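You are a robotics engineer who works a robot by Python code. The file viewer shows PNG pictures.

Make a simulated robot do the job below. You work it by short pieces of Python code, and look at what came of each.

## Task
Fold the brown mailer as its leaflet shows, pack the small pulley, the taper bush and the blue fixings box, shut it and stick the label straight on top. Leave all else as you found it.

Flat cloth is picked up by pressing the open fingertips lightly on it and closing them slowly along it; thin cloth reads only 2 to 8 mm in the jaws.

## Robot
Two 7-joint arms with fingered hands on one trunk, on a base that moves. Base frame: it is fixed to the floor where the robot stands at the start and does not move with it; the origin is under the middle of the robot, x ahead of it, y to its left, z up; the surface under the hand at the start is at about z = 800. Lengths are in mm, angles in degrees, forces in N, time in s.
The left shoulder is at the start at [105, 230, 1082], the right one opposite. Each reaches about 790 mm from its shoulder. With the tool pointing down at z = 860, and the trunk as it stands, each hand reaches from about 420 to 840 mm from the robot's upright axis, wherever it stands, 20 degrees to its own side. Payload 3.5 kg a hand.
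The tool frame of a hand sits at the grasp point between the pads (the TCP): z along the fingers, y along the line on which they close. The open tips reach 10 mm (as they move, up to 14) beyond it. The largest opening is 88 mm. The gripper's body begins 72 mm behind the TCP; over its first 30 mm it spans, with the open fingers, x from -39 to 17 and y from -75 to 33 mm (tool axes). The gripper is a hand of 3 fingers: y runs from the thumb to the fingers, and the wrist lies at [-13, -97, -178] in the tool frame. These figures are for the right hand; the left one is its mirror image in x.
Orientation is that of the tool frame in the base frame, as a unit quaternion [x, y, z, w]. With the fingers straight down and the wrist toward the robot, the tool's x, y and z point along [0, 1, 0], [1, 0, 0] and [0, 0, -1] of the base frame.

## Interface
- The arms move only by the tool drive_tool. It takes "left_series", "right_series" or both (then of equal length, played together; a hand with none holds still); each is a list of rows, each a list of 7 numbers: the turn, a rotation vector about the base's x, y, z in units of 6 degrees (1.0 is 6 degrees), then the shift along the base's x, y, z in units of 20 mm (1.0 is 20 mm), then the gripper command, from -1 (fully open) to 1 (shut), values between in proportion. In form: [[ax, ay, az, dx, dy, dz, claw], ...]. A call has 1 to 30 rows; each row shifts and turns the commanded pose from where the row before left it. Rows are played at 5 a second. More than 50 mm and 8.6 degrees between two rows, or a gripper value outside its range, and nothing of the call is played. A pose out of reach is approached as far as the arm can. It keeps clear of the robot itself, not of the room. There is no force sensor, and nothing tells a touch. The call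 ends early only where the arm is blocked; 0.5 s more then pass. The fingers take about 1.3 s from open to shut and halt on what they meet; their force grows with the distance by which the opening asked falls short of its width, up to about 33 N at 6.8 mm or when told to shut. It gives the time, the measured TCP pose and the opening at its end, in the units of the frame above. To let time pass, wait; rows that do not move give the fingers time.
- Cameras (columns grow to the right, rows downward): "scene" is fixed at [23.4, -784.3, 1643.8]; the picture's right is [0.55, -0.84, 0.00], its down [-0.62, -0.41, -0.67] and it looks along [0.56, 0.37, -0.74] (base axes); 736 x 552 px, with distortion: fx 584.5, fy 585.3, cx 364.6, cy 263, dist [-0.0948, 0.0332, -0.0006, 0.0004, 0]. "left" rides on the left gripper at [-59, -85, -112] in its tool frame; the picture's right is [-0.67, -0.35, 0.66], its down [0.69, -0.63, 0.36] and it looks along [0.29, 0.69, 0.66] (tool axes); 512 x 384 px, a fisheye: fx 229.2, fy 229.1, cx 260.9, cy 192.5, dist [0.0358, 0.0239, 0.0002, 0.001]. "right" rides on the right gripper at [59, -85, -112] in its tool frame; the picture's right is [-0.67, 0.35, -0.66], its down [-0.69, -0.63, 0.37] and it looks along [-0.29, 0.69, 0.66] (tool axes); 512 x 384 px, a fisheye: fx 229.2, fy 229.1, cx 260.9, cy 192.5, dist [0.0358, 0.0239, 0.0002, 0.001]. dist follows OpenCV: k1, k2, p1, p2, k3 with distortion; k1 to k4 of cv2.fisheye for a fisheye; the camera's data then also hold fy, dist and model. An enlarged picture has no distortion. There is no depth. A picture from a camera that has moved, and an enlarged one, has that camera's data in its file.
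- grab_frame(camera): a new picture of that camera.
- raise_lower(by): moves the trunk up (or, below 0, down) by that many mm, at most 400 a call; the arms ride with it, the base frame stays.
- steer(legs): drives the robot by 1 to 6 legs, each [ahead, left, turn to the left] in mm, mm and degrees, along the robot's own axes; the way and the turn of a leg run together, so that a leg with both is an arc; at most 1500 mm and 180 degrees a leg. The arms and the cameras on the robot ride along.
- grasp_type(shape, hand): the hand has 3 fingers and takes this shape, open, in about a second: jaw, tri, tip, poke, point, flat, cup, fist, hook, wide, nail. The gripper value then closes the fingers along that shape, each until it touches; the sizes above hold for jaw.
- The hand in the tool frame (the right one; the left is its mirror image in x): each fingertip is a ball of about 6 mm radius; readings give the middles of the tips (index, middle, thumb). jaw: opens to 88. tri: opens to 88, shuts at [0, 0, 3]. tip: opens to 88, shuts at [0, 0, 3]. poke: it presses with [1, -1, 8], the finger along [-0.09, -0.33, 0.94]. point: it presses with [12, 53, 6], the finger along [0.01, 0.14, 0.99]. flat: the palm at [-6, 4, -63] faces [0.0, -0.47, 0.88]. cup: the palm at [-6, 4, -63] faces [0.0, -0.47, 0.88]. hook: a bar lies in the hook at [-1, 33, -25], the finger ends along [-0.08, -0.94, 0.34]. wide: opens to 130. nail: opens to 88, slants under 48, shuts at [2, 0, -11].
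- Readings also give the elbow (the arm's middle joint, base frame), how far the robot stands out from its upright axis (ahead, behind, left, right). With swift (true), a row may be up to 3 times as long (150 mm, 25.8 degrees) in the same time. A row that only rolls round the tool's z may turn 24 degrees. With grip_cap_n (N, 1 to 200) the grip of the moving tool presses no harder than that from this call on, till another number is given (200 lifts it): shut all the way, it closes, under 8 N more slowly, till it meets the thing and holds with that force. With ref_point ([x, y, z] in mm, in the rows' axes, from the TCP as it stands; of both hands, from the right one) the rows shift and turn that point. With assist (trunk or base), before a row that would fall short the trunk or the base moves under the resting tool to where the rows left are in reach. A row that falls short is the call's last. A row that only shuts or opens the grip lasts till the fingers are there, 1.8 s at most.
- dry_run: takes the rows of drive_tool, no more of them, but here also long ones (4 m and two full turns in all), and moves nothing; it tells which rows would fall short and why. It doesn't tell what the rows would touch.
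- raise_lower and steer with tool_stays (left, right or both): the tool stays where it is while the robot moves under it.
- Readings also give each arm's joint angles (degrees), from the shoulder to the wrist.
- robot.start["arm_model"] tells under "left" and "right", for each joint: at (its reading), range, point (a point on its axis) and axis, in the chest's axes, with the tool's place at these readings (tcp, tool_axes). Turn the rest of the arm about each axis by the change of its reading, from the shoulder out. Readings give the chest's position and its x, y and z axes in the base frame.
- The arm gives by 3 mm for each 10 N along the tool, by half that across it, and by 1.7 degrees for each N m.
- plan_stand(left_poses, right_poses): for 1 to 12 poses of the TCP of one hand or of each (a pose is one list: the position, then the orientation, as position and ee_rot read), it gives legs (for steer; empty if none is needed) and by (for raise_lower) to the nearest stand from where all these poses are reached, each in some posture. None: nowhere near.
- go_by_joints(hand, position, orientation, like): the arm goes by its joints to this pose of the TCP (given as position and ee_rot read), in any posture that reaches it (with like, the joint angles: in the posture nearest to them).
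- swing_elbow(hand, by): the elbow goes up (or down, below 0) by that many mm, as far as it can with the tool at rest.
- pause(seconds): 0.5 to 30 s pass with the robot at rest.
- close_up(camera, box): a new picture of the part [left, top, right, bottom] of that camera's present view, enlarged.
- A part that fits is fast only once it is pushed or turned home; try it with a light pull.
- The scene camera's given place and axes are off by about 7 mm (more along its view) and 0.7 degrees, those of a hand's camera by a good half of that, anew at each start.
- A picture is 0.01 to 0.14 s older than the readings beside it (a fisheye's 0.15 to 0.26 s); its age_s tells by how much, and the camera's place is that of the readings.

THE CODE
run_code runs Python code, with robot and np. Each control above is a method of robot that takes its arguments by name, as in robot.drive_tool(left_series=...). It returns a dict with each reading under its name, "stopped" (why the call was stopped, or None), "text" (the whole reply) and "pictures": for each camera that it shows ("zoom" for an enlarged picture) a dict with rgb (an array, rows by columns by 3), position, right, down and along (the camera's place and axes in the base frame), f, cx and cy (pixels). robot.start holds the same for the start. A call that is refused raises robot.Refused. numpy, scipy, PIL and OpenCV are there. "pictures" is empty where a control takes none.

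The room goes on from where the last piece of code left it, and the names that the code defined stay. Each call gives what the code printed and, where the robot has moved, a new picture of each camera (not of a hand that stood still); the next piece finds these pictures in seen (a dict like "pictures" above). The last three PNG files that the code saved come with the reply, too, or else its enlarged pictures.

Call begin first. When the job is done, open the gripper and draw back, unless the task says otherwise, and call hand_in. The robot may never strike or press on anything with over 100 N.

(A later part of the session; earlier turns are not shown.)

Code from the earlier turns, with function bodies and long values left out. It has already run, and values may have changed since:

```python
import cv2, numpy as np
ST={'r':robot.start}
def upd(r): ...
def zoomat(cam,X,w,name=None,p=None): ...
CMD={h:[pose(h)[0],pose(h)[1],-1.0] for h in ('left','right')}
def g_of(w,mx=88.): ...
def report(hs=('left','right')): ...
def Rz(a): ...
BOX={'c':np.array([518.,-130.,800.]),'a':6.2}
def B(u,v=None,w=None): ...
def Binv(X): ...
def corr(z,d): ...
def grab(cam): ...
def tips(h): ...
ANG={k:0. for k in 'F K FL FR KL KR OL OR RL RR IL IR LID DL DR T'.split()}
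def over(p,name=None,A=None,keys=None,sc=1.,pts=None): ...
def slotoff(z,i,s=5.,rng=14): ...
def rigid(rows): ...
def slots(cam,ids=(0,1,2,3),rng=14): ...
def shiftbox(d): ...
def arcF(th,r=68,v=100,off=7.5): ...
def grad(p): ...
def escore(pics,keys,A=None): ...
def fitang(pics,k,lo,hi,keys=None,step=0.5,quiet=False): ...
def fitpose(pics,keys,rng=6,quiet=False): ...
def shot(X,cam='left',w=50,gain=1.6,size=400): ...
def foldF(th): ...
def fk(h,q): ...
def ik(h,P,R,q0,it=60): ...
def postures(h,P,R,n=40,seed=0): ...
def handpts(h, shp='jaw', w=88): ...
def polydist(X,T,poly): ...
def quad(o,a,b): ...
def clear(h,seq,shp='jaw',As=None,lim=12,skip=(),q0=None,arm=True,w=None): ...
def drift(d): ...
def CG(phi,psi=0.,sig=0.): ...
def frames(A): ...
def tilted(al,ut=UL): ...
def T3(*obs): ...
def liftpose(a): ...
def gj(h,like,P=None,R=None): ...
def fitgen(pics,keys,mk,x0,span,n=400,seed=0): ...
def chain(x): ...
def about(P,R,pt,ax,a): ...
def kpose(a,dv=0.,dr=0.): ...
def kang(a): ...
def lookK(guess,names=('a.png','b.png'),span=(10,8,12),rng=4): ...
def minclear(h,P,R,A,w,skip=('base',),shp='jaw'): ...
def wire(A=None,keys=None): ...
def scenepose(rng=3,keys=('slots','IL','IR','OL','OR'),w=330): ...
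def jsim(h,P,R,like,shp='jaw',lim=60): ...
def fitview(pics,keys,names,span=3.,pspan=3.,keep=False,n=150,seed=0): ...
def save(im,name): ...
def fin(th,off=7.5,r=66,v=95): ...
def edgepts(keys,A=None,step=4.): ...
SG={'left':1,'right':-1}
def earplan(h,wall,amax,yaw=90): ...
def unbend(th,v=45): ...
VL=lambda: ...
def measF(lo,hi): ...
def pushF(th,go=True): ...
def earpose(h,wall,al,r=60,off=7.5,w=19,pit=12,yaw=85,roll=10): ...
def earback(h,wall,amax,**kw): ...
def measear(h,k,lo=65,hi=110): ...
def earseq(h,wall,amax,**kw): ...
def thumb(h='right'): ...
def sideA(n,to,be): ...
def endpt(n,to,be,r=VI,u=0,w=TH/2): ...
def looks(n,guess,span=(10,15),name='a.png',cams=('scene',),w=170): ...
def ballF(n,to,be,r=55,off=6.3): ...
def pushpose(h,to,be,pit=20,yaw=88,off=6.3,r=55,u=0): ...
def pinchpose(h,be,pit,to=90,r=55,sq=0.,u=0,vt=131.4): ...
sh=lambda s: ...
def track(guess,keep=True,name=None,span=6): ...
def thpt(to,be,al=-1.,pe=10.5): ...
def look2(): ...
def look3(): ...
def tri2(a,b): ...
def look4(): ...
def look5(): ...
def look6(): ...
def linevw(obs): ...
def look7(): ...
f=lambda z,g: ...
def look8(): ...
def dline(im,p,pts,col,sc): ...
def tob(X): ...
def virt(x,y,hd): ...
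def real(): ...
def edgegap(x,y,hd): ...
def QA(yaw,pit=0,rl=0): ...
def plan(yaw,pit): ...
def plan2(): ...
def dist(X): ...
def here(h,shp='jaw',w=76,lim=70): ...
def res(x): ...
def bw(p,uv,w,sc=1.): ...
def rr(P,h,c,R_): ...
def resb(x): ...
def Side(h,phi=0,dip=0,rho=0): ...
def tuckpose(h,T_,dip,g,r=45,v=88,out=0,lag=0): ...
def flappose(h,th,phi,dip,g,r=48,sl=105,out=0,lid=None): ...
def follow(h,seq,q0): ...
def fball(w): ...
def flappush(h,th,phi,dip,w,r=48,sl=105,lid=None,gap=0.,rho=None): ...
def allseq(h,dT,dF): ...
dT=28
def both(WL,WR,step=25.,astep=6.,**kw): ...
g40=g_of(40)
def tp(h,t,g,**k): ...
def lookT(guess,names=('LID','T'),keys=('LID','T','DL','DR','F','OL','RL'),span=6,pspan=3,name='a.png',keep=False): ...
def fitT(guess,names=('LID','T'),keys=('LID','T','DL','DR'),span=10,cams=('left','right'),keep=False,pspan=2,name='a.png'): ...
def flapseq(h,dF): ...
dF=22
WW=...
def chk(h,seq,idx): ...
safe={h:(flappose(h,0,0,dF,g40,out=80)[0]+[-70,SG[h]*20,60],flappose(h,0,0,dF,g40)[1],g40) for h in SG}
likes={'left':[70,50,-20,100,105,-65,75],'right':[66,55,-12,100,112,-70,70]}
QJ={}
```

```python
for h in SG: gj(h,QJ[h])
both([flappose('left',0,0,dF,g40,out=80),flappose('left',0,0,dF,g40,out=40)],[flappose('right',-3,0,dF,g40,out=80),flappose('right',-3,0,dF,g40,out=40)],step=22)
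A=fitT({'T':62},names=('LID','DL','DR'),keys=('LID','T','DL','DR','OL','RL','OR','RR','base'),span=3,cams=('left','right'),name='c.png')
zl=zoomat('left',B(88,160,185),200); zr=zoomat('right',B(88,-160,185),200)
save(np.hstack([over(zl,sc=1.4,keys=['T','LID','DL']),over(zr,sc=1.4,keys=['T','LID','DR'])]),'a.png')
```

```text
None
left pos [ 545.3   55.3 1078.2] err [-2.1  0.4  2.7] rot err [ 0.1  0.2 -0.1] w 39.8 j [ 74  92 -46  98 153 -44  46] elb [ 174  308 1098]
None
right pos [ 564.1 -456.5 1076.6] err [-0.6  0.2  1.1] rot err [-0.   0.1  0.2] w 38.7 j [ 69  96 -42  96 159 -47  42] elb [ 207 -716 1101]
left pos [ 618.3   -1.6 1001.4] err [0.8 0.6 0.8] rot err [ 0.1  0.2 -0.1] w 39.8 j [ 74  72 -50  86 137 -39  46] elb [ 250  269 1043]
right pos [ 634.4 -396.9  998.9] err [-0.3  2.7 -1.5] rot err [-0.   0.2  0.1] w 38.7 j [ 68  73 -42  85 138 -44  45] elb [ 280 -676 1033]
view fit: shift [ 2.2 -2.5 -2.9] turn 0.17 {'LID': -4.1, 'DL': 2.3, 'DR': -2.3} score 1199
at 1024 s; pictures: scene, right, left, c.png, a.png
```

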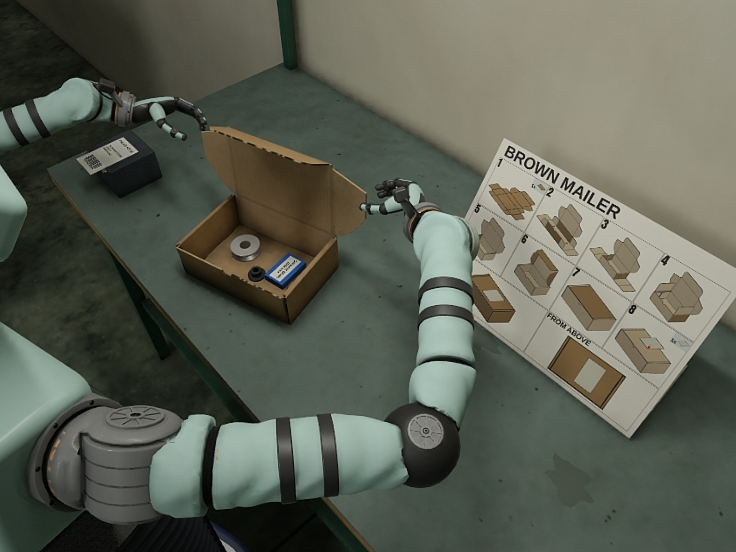

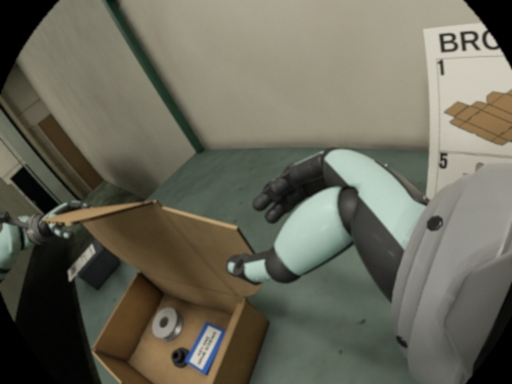

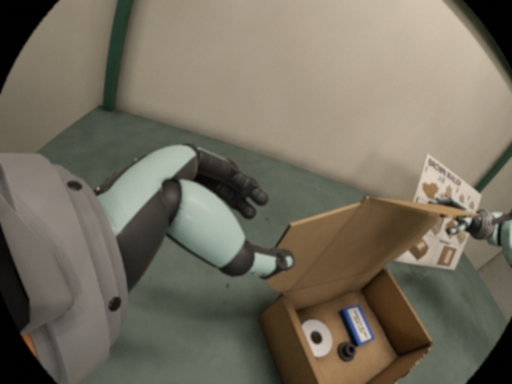

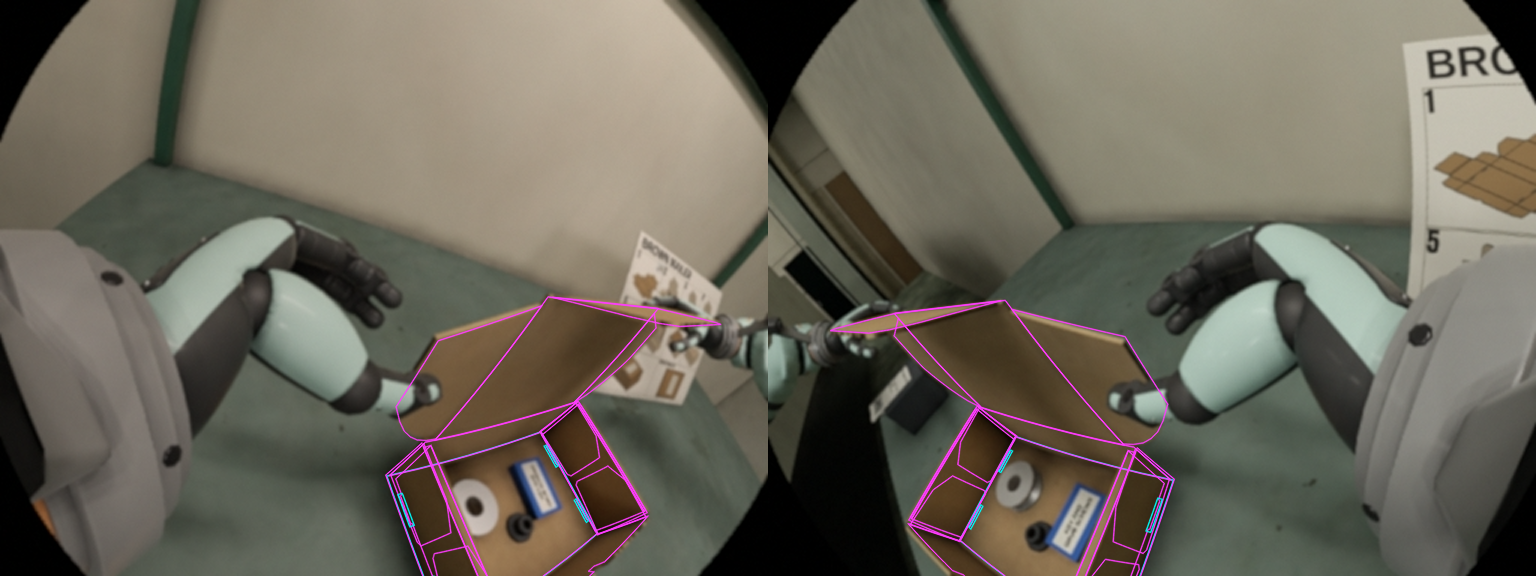

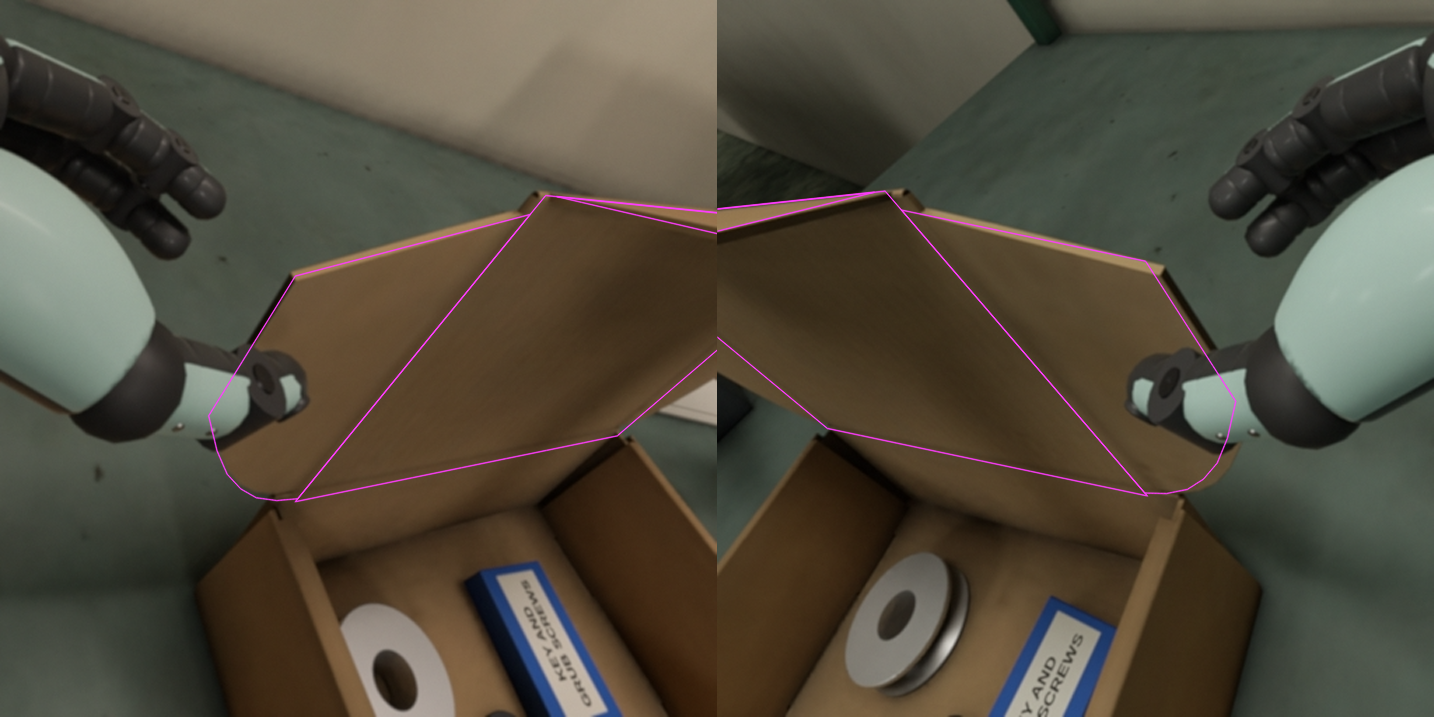

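```python
for h in SG:
    r=upd(robot.swing_elbow(hand=h,by=955-ST['r'][h+'_elbow'][2])); report([h])
OFF={'left':np.array([0.,0.5,0]),'right':np.array([0,-5.,0.5])}
def ofs(h,p): return (p[0]+OFF[h],p[1],p[2])
for h in SG:
    S=flapseq(h,dF); chk(h,[s_[1] for s_ in S],[0,3,5,-1])
th0={'left':0.5,'right':-2.5}
W={h:[ofs(h,flappose(h,th0[h],0,dF,g_of(30)))] for h in SG}; both(W['left'],W['right'],step=14)
W={h:[ofs(h,flappose(h,th0[h],0,dF,g_of(12)))] for h in SG}; both(W['left'],W['right'],grip_cap_n=14,quiet=True)
W={h:[ofs(h,flappose(h,th0[h],0,dF,1.))] for h in SG}; both(W['left'],W['right'])
for h in SG: print(np.round(Binv(tips(h)),1))
zl=zoomat('left',B(88,160,185),200); zr=zoomat('right',B(88,-160,185),200)
save(np.hstack([over(zl,sc=1.2,keys=['T','LID','DL']),over(zr,sc=1.2,keys=['T','LID','DR'])]),'a.png')
```

```text
left pos [ 618.3   -1.3 1001.5] err [0.8 0.9 0.9] rot err [ 0.2  0.2 -0. ] w 39.8 j [ 60  56 -18  86 114 -61  64] elb [259 238 960]
right pos [ 634.  -396.8  999.1] err [-0.7  2.8 -1.3] rot err [-0.   0.2  0.1] w 38.7 j [ 56  55 -11  84 116 -66  62] elb [ 291 -643  950]
left 0.3 10 [[60, 52, -21, 88, 107, -56, 67], [55, 57, -24, 114, 60, -60, 125], [57, 49, -27, 123, 47, -89, 152], [61, 39, -33, 126, 46, -104, 162]] [[269, 229, 949], [245, 249, 946], [266, 217, 926], [293, 171, 912]] min elbow z 912
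right 0.4 14 [[56, 52, -14, 87, 110, -62, 64], [49, 58, -17, 114, 65, -60, 118], [51, 52, -20, 125, 49, -86, 147], [56, 43, -27, 129, 47, -101, 158]] [[297, -629, 940], [265, -660, 939], [282, -631, 919], [308, -588, 905]] min elbow z 905
left pos [617.8 -37.5 984.7] err [ 0.5  1.4 -1. ] rot err [ 0.2  0.1 -0.2] w 30.0 j [ 60  52 -20  88 107 -58  68] elb [266 226 949]
right pos [ 632.2 -367.5  985. ] err [ 0.5  0.1 -1. ] rot err [-0.   0.1  0.2] w 31.1 j [ 56  53 -13  87 111 -62  64] elb [ 292 -632  940]
left pos [617.9 -38.8 986.9] err [0.6 0.1 1.2] rot err [ 0.2  0.1 -0.2] w 0.0 j [ 60  52 -20  88 107 -58  68] elb [267 226 948]
right pos [ 632.3 -367.3  985.3] err [ 0.6  0.3 -0.7] rot err [-0.  -0.   0.1] w 0.0 j [ 56  53 -13  87 111 -62  64] elb [ 292 -632  940]
[[ 94.1 157.  190. ]
 [ 94.2 162.1 176.3]
 [ 83.8 159.8 185.5]]
[[  95.5 -162.9  185.3]
 [  95.2 -167.3  176.4]
 [  85.4 -165.1  184.5]]
at 1032 s; pictures: scene, right, left, a.png
```

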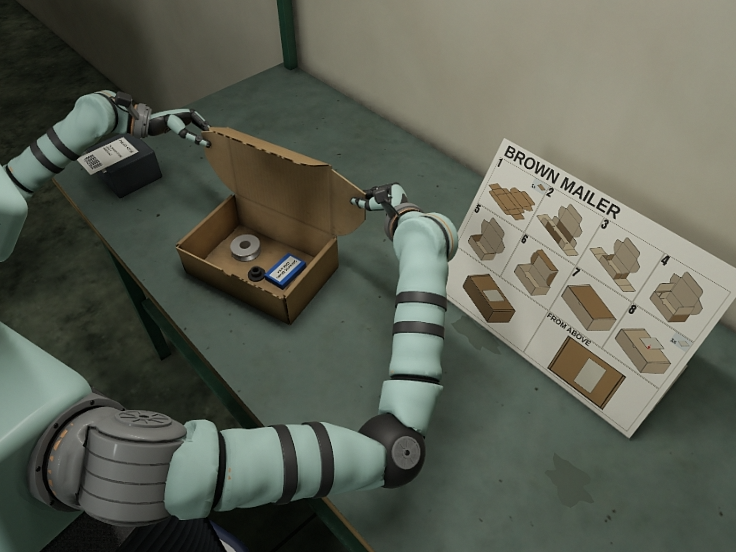

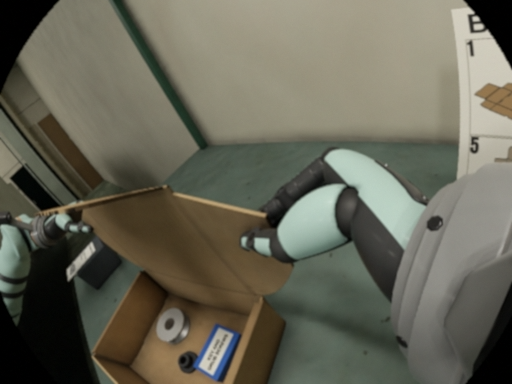

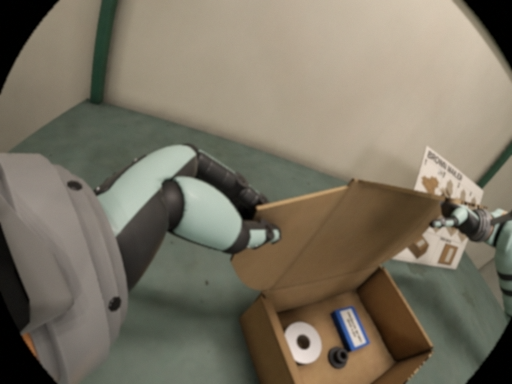

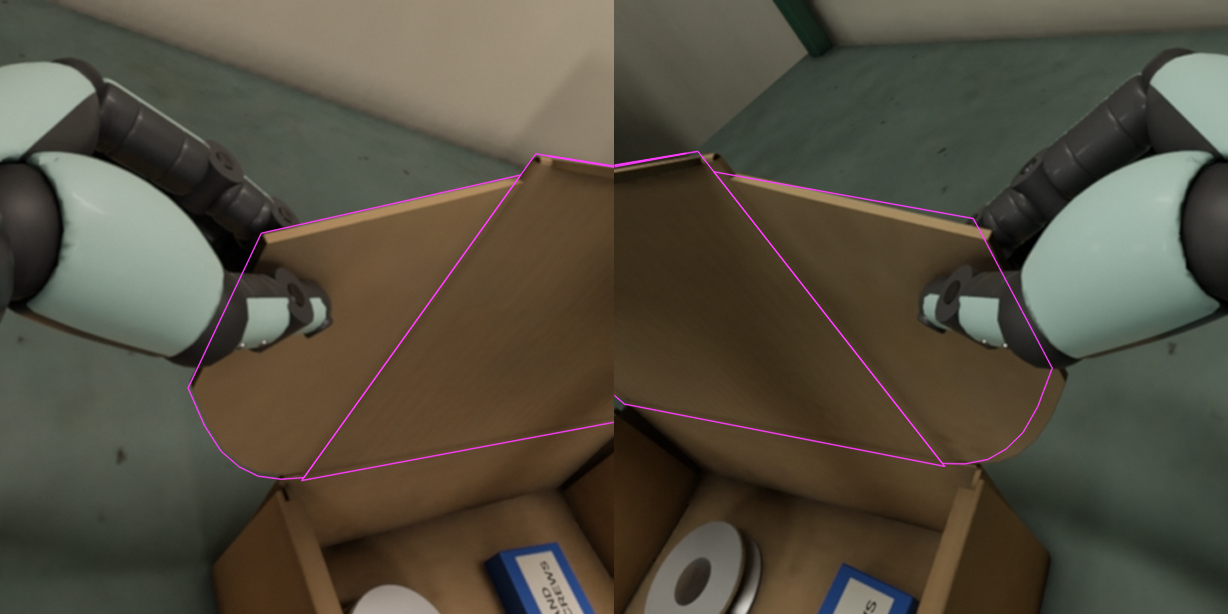

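```python
def fitD(guess,span=10,name='a.png',keep=False,names=('LID','DL','DR'),pspan=3,cams=('left','right','scene')):
    ANG0=dict(ANG); ANG.update(guess); pics=[grab(c) if c!='scene' else zoomat('scene',B(20,0,130),240) for c in cams]
    A,ims=fitview(pics,['LID','T','DL','DR','OL','RL','OR','RR','F'],list(names),span=span,pspan=pspan,keep=keep)
    if not keep: ANG.clear(); ANG.update(ANG0)
    save(np.vstack([np.hstack([cv2.resize(i,(640,480)) for i in ims[:2]])]+([np.hstack([cv2.resize(ims[2],(640,480)),cv2.resize(np.clip(pics[2]['rgb']*1.6,0,255).astype(np.uint8),(640,480))])] if len(ims)>2 else [])),name); return A
W={h:[ofs(h,flappose(h,t,0.66*t,dF,1.)) for t in (12,24,36)] for h in SG}; both(W['left'],W['right'],step=8,astep=4)
A=fitD({'DL':30,'DR':30},name='b.png')
if min(A['DL'],A['DR'])>18:
    W={h:[ofs(h,flappose(h,t,0.66*t,dF,1.)) for t in (48,60)] for h in SG}; both(W['left'],W['right'],step=8,astep=4)
    A=fitD({'DL':56,'DR':56})
```

```text
left pos [589.9 -46.3 987.7] err [ 1.   3.  -0.2] rot err [-0.   0.1  0.4] w 0.0 j [ 54  56 -22 114  61 -62 124] elb [242 248 942]
right pos [ 600.8 -362.6  988.8] err [ 0.7 -3.2  0.4] rot err [-0.3  0.1 -0.2] w 0.0 j [ 48  59 -15 114  66 -61 118] elb [ 258 -662  940]
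view fit: shift [-9.5 -0.3 -0.4] turn -0.37 {'LID': -4.5, 'DL': 25.0, 'DR': 22.3} score 1209
left pos [575.  -61.1 990.4] err [-0.5  4.   1.4] rot err [-0.3 -0.1  0.4] w 0.3 j [ 56  49 -26 124  48 -89 152] elb [263 219 921]
right pos [ 585.8 -346.4  991. ] err [ 0.3 -1.7  1.5] rot err [ 0.1 -0.1 -0.2] w 0.0 j [ 50  52 -18 125  50 -87 147] elb [ 277 -635  919]
view fit: shift [-9.1  2.1 -1.5] turn -0.66 {'LID': -7.4, 'DL': 58.1, 'DR': 47.1} score 1192
at 1035 s; pictures: scene, right, left, b.png, a.png
```

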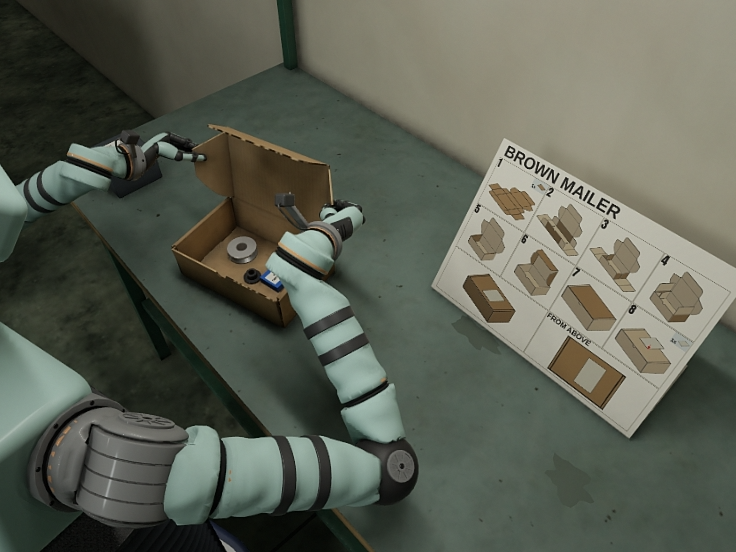

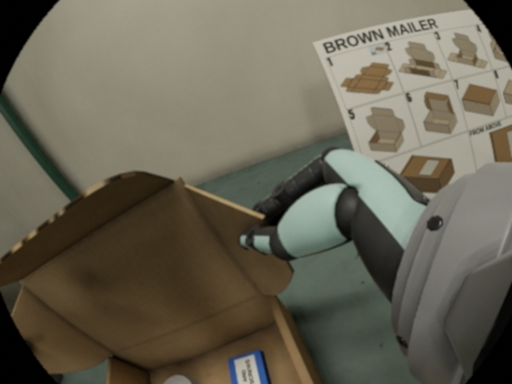

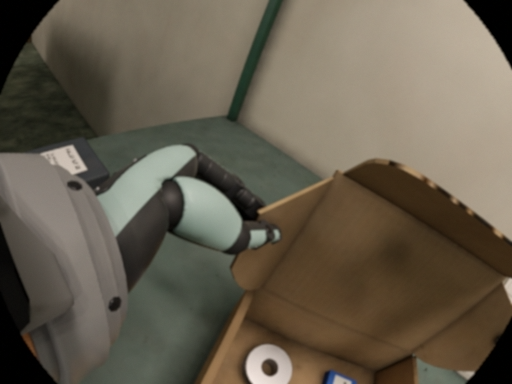

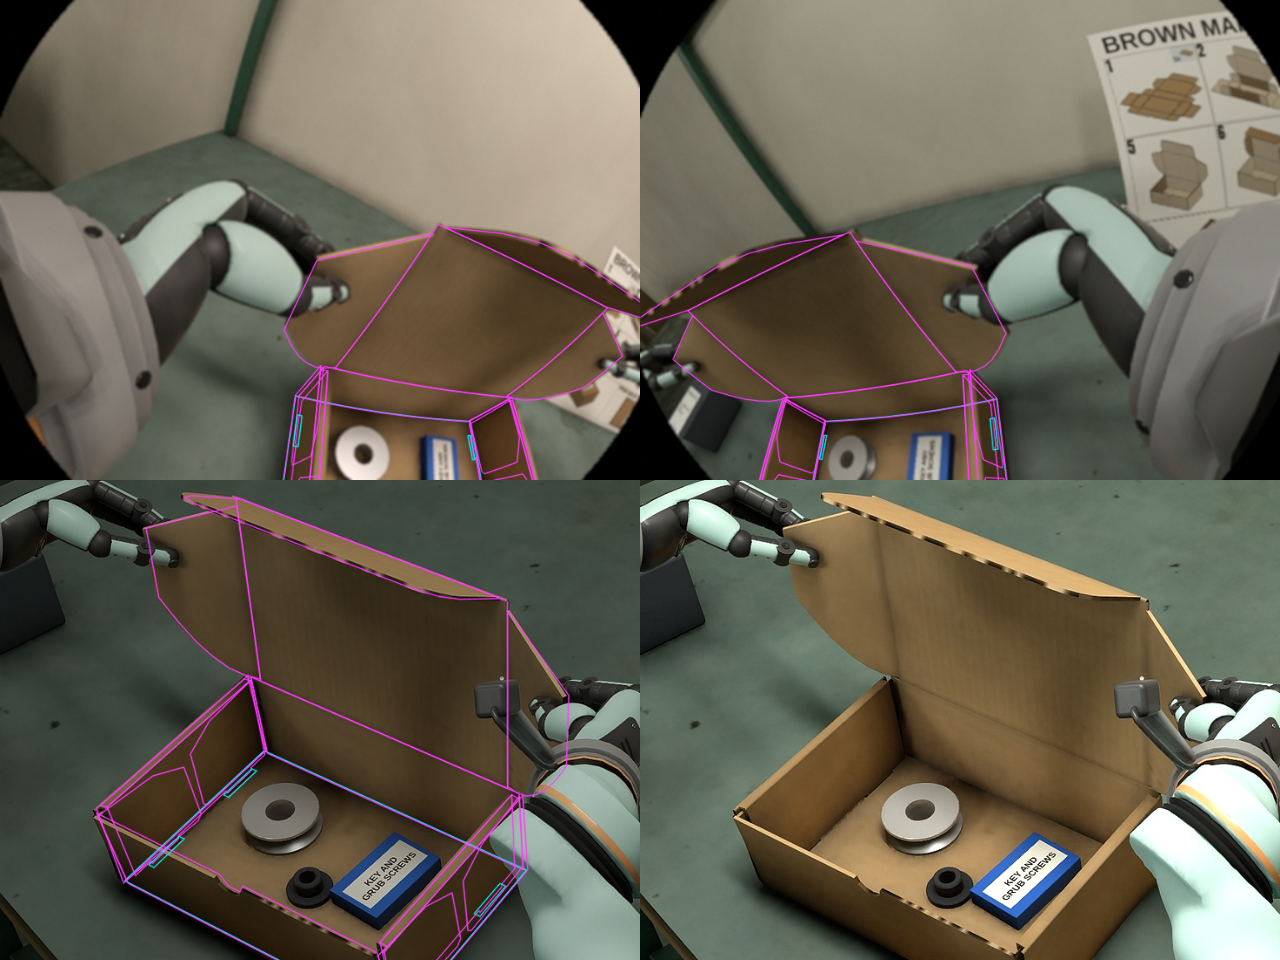

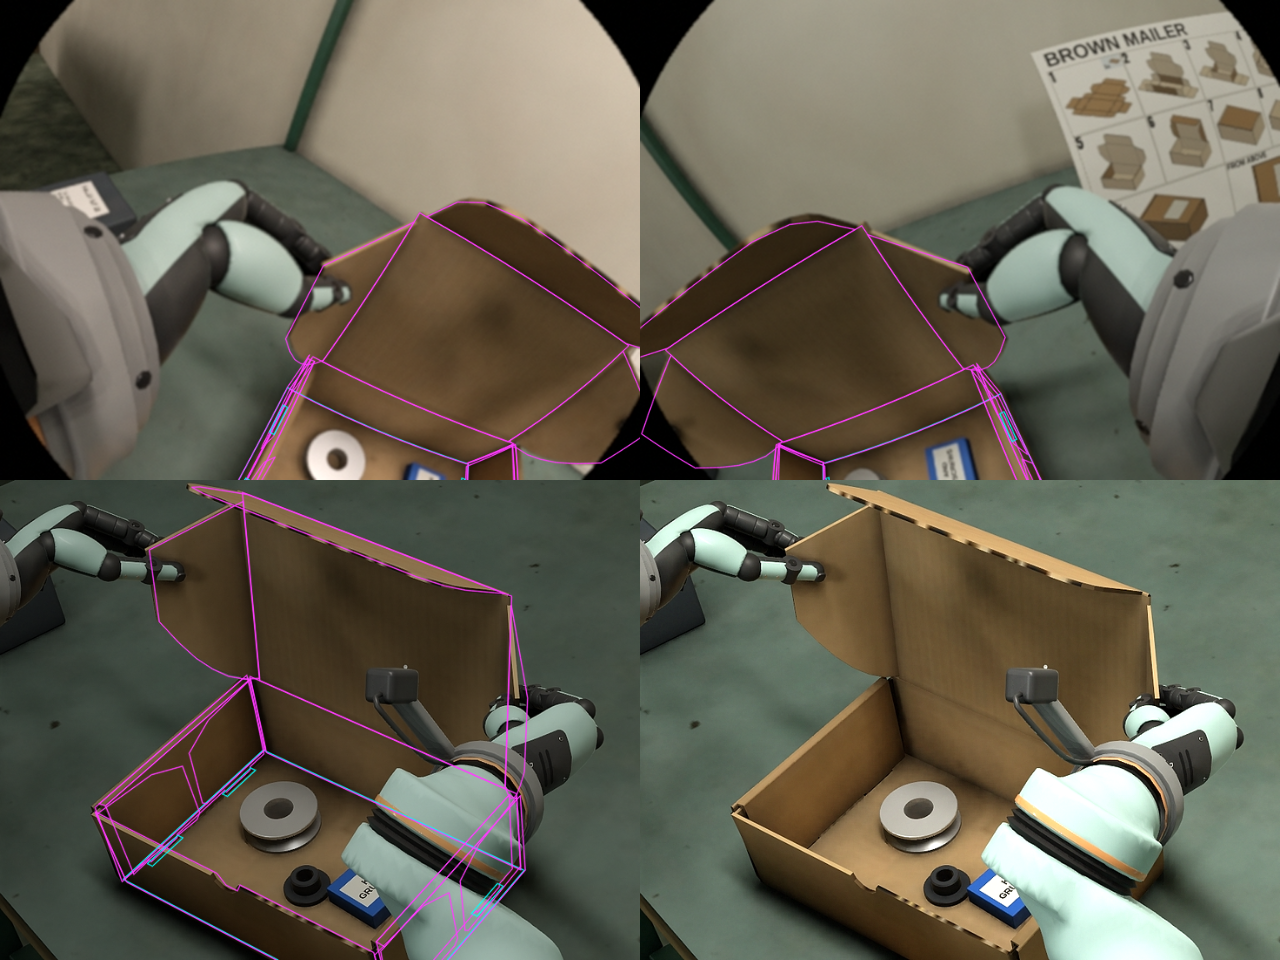

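```python
shiftbox([-9.3,1.3,-0.55]); RZ=Rz(BOX['a']); ANG['LID']=-6.5
OFF={'left':np.array([0.,-1.5,0]),'right':np.array([0,-2.5,0.])}
for h in SG: print(np.round(ofs(h,flappush(h,58,40,dF,2.5))[0]-CMD[h][0],1))
W={h:[ofs(h,flappush(h,t,40,dF,w,lid=l)) for t,w,l in ((63,7,-6.5),(70,14,-6),(78,21,-5.5),(85,28,-5))] for h in SG}; both(W['left'],W['right'],step=5,astep=4)
A=fitD({'DL':84,'DR':82,'LID':-5},span=8)
for h in SG: print(np.round(Binv(tips(h)),1))
```

```text
[-3.3  1.5  1.8]
[-5.8  0.3  1.3]
left pos [549.1 -90.7 993.1] err [-1.   1.9  0.5] rot err [0.1 0.  0.2] w 32.3 j [  58   42  -26  128   53 -104  157] elb [279 192 909]
right pos [ 557.9 -317.8  993.5] err [ 1.7 -1.2  0.9] rot err [-0.1 -0.3 -0.1] w 26.8 j [  54   49  -22  130   55 -101  157] elb [ 295 -618  919]
view fit: shift [-4.8  1.7 -0.8] turn -0.74 {'LID': -4.4, 'DL': 84.3, 'DR': 80.0} score 1315
[[ 49.1 124.1 194.3]
 [ 41.9 126.6 180.8]
 [ 11.9  96.3 193.9]]
[[  48.  -123.9  194.8]
 [  42.8 -128.1  181.6]
 [  16.3  -99.9  193.5]]
at 1038 s; pictures: scene, right, left, a.png
```

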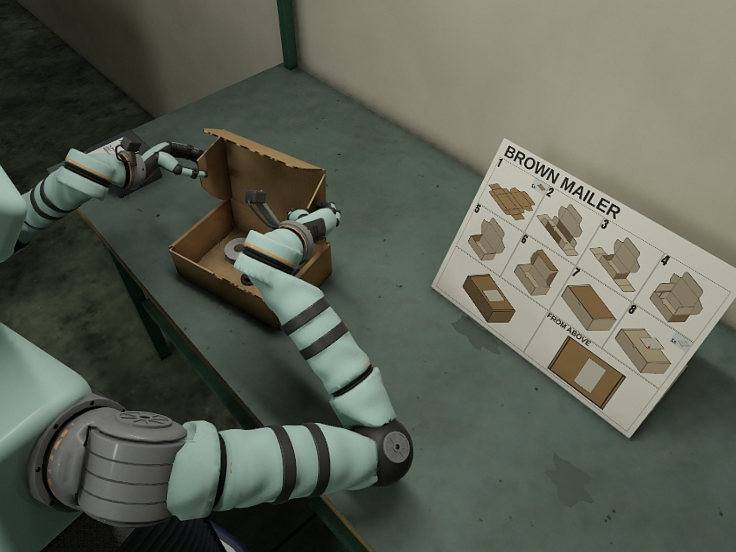

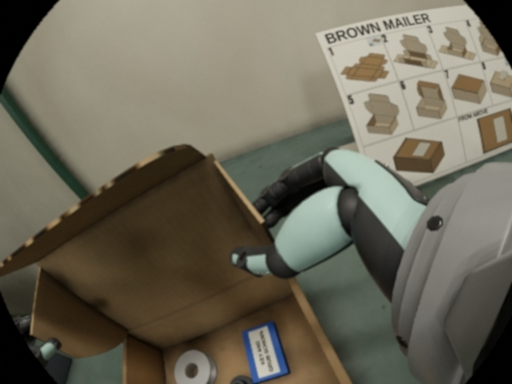

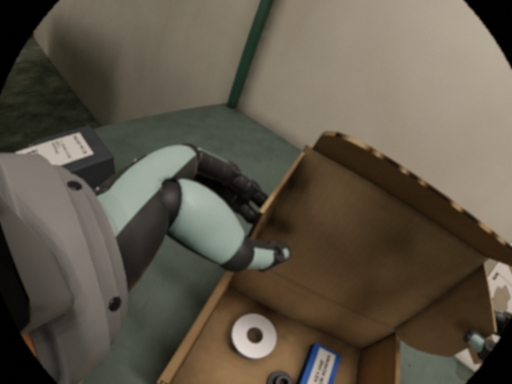

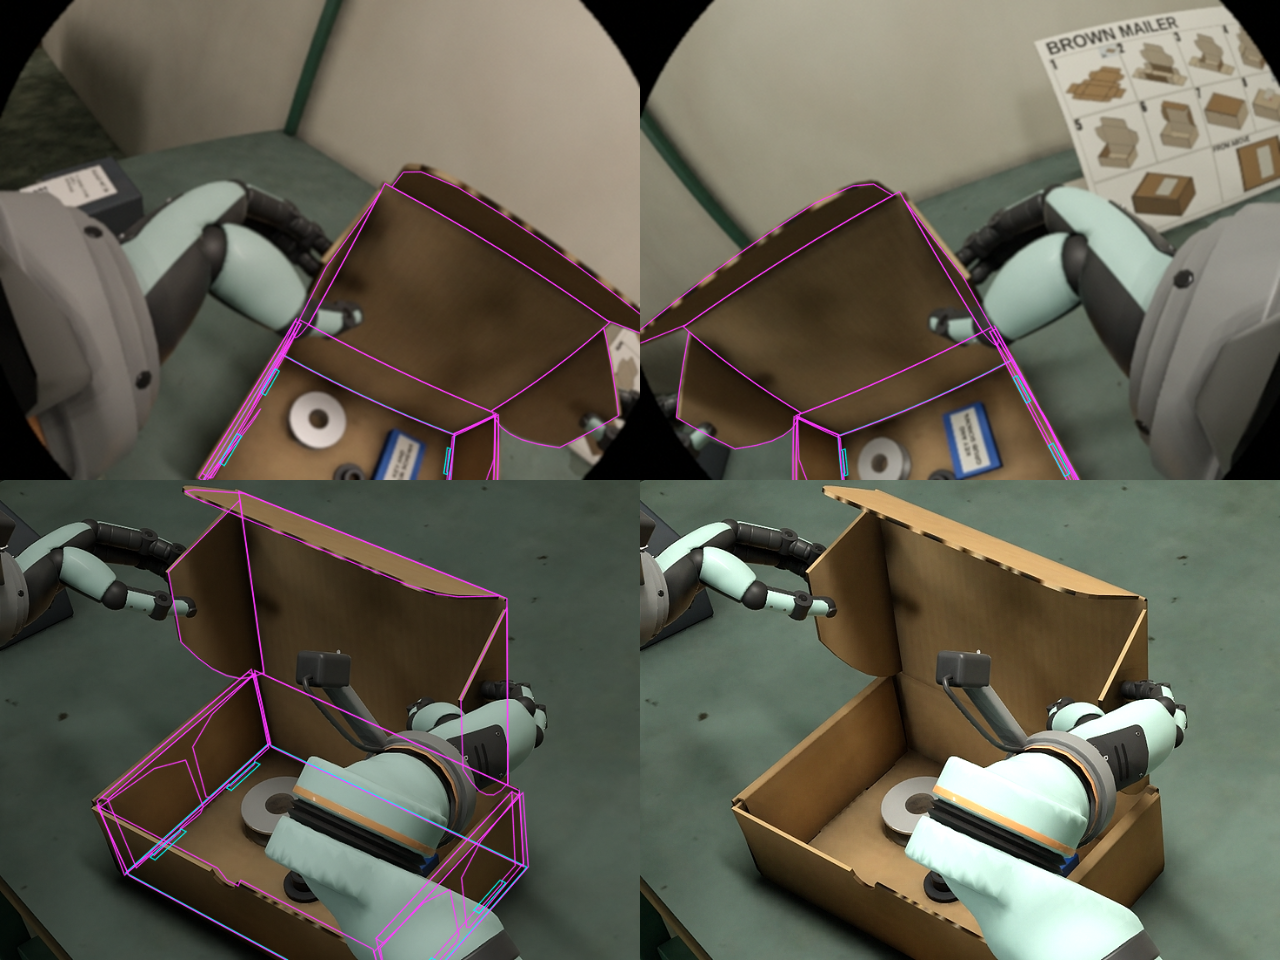

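```python
shiftbox([-4.8,1.5,-0.7]); RZ=Rz(BOX['a']); ANG['LID']=-4.5
cur={'left':84.3,'right':80.5}
OFF={h:CMD[h][0]-flappush(h,cur[h],40,dF,28,r=42)[0] for h in SG}; print(OFF)
W={h:[ofs(h,flappush(h,cur[h]+(t-cur[h])*f,40,dF,w,r=42)) for t,f,w in ((115,.3,34),(115,.6,40))] for h in SG}; both(W['left'],W['right'],step=5,astep=4)
A=fitD({'DL':102,'DR':101},span=8,name='b.png')
W={h:[ofs(h,flappush(h,115,40,dF,44,r=42))] for h in SG}; both(W['left'],W['right'],step=5,astep=4)
A=fitD({'DL':114,'DR':114},span=8)
```

```text
{'left': array([-1.56, -2.61,  1.5 ]), 'right': array([ 0.29, -0.91,  1.58])}
left pos [ 544.2 -108.7  994.2] err [-0.1  1.4  1.1] rot err [-0.1  0.3  0.2] w 42.0 j [  57   37  -25  128   49 -106  155] elb [277 168 892]
right pos [ 548.4 -300.2  993.2] err [-0.5 -2.5 -0. ] rot err [-0.2  0.2 -0.1] w 40.0 j [  52   38  -19  132   50 -108  154] elb [ 295 -575  880]
view fit: shift [-2.4  0.7 -0.9] turn 0.42 {'LID': -4.5, 'DL': 108.1, 'DR': 102.0} score 1322
left pos [ 544.1 -120.2  993.7] err [-0.3  0.2  0.5] rot err [0.1 0.1 0.3] w 44.2 j [  57   33  -25  128   48 -108  154] elb [283 149 879]
right pos [ 549.9 -287.7  992.4] err [ 1.2 -1.4 -0.8] rot err [-0.2  0.1 -0.1] w 43.2 j [  53   34  -19  131   49 -111  153] elb [ 300 -551  872]
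view fit: shift [-0.5 -0.2 -0.1] turn 0.28 {'LID': -5.0, 'DL': 120.1, 'DR': 116.5} score 1318
at 1041 s; pictures: scene, right, left, b.png, a.png
```

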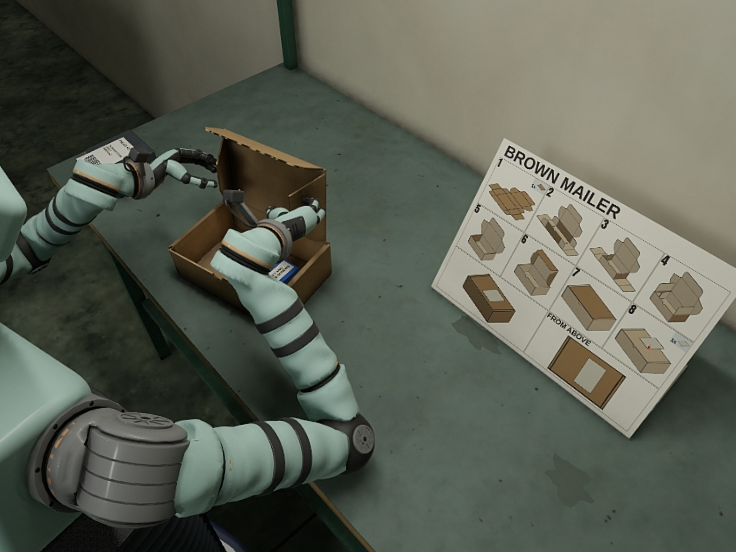

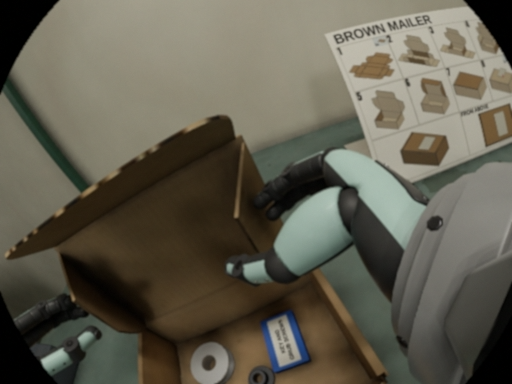

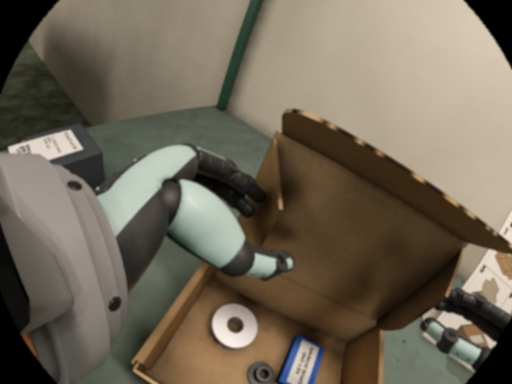

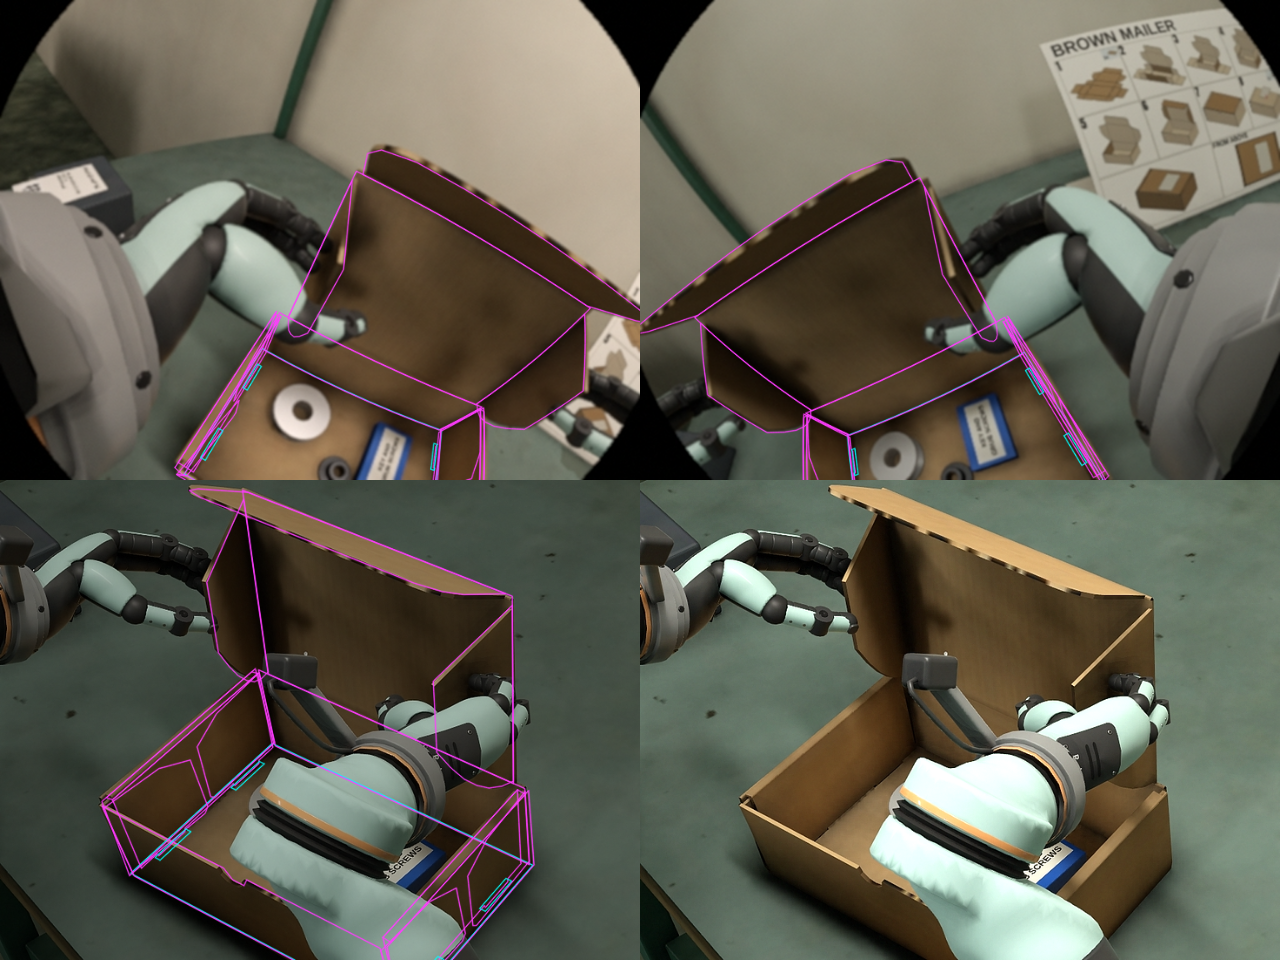

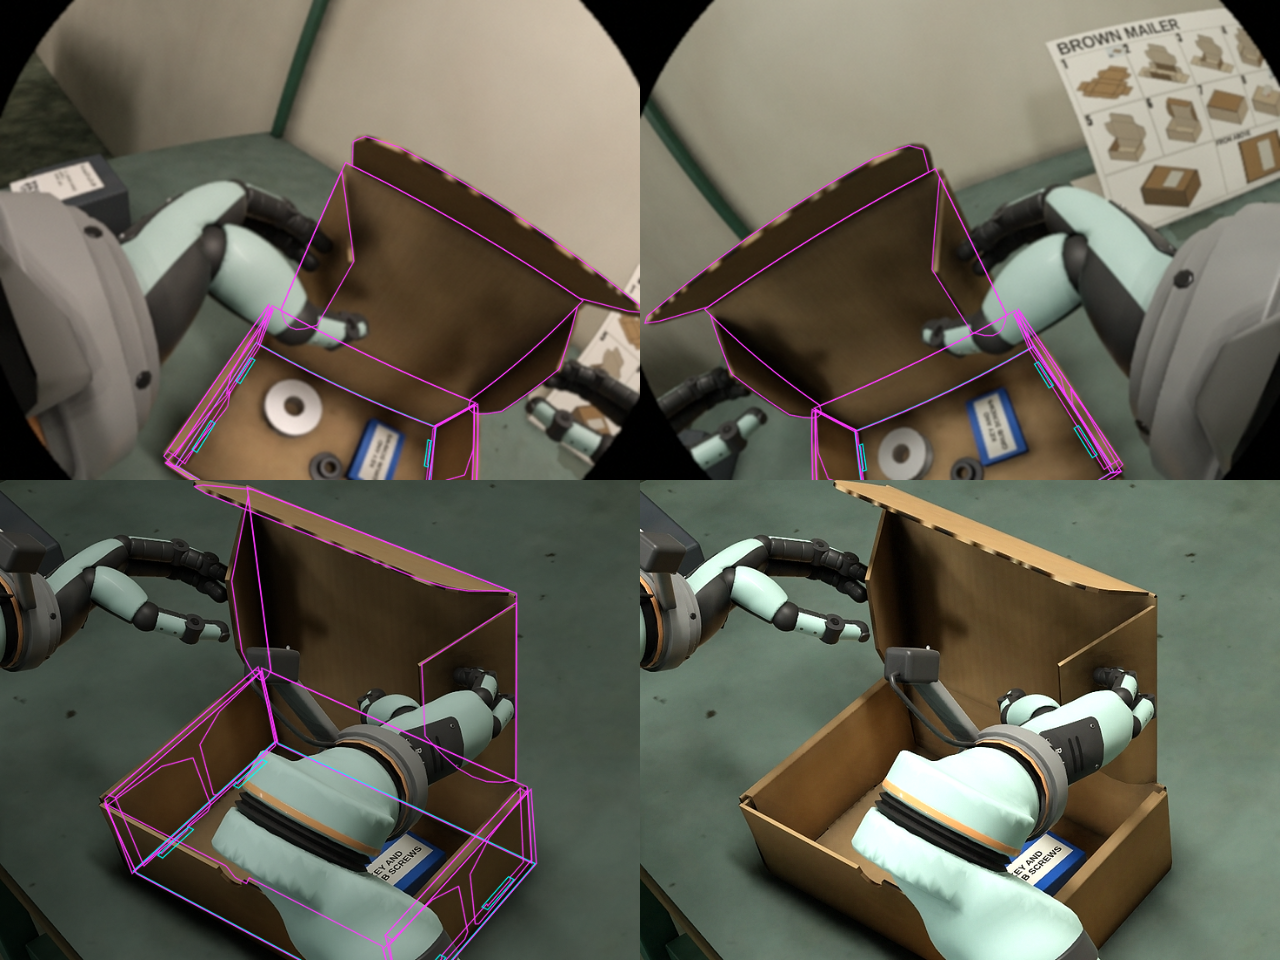

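```python
W={h:[ofs(h,flappush(h,t,40,dF,44,r=42)) for t in (100,85,72)] for h in SG}
for h in SG:
    p,r_,g=W[h][-1]; W[h].append((p-r_.apply([0,0,45])+RZ.apply([0,SG[h]*10,0]),r_,g))
    W[h].append((W[h][-1][0]+RZ.apply([25,SG[h]*25,0]),Side(h,20,dF,-5),g))
both(W['left'],W['right'],step=10,astep=5)
A=fitD({'DL':82,'DR':80},span=8,names=('LID','DL','DR','T'))
```

```text
left pos [ 546.8  -21.2 1013.8] err [0.6 1.1 1.6] rot err [ 0.  0. -0.] w 43.3 j [ 46  50  -3 119  77 -75 112] elb [216 239 906]
right pos [ 553.7 -385.3 1014.2] err [ 0.2 -1.   1.9] rot err [-0.2  0.2  0.1] w 43.3 j [ 40  49   5 122  79 -80 111] elb [ 244 -645  888]
view fit: shift [-1.1  2.1 -1.8] turn -0.43 {'LID': -5.8, 'DL': 75.6, 'DR': 75.8, 'T': 60.8} score 1685
at 1045 s; pictures: scene, right, left, a.png
```

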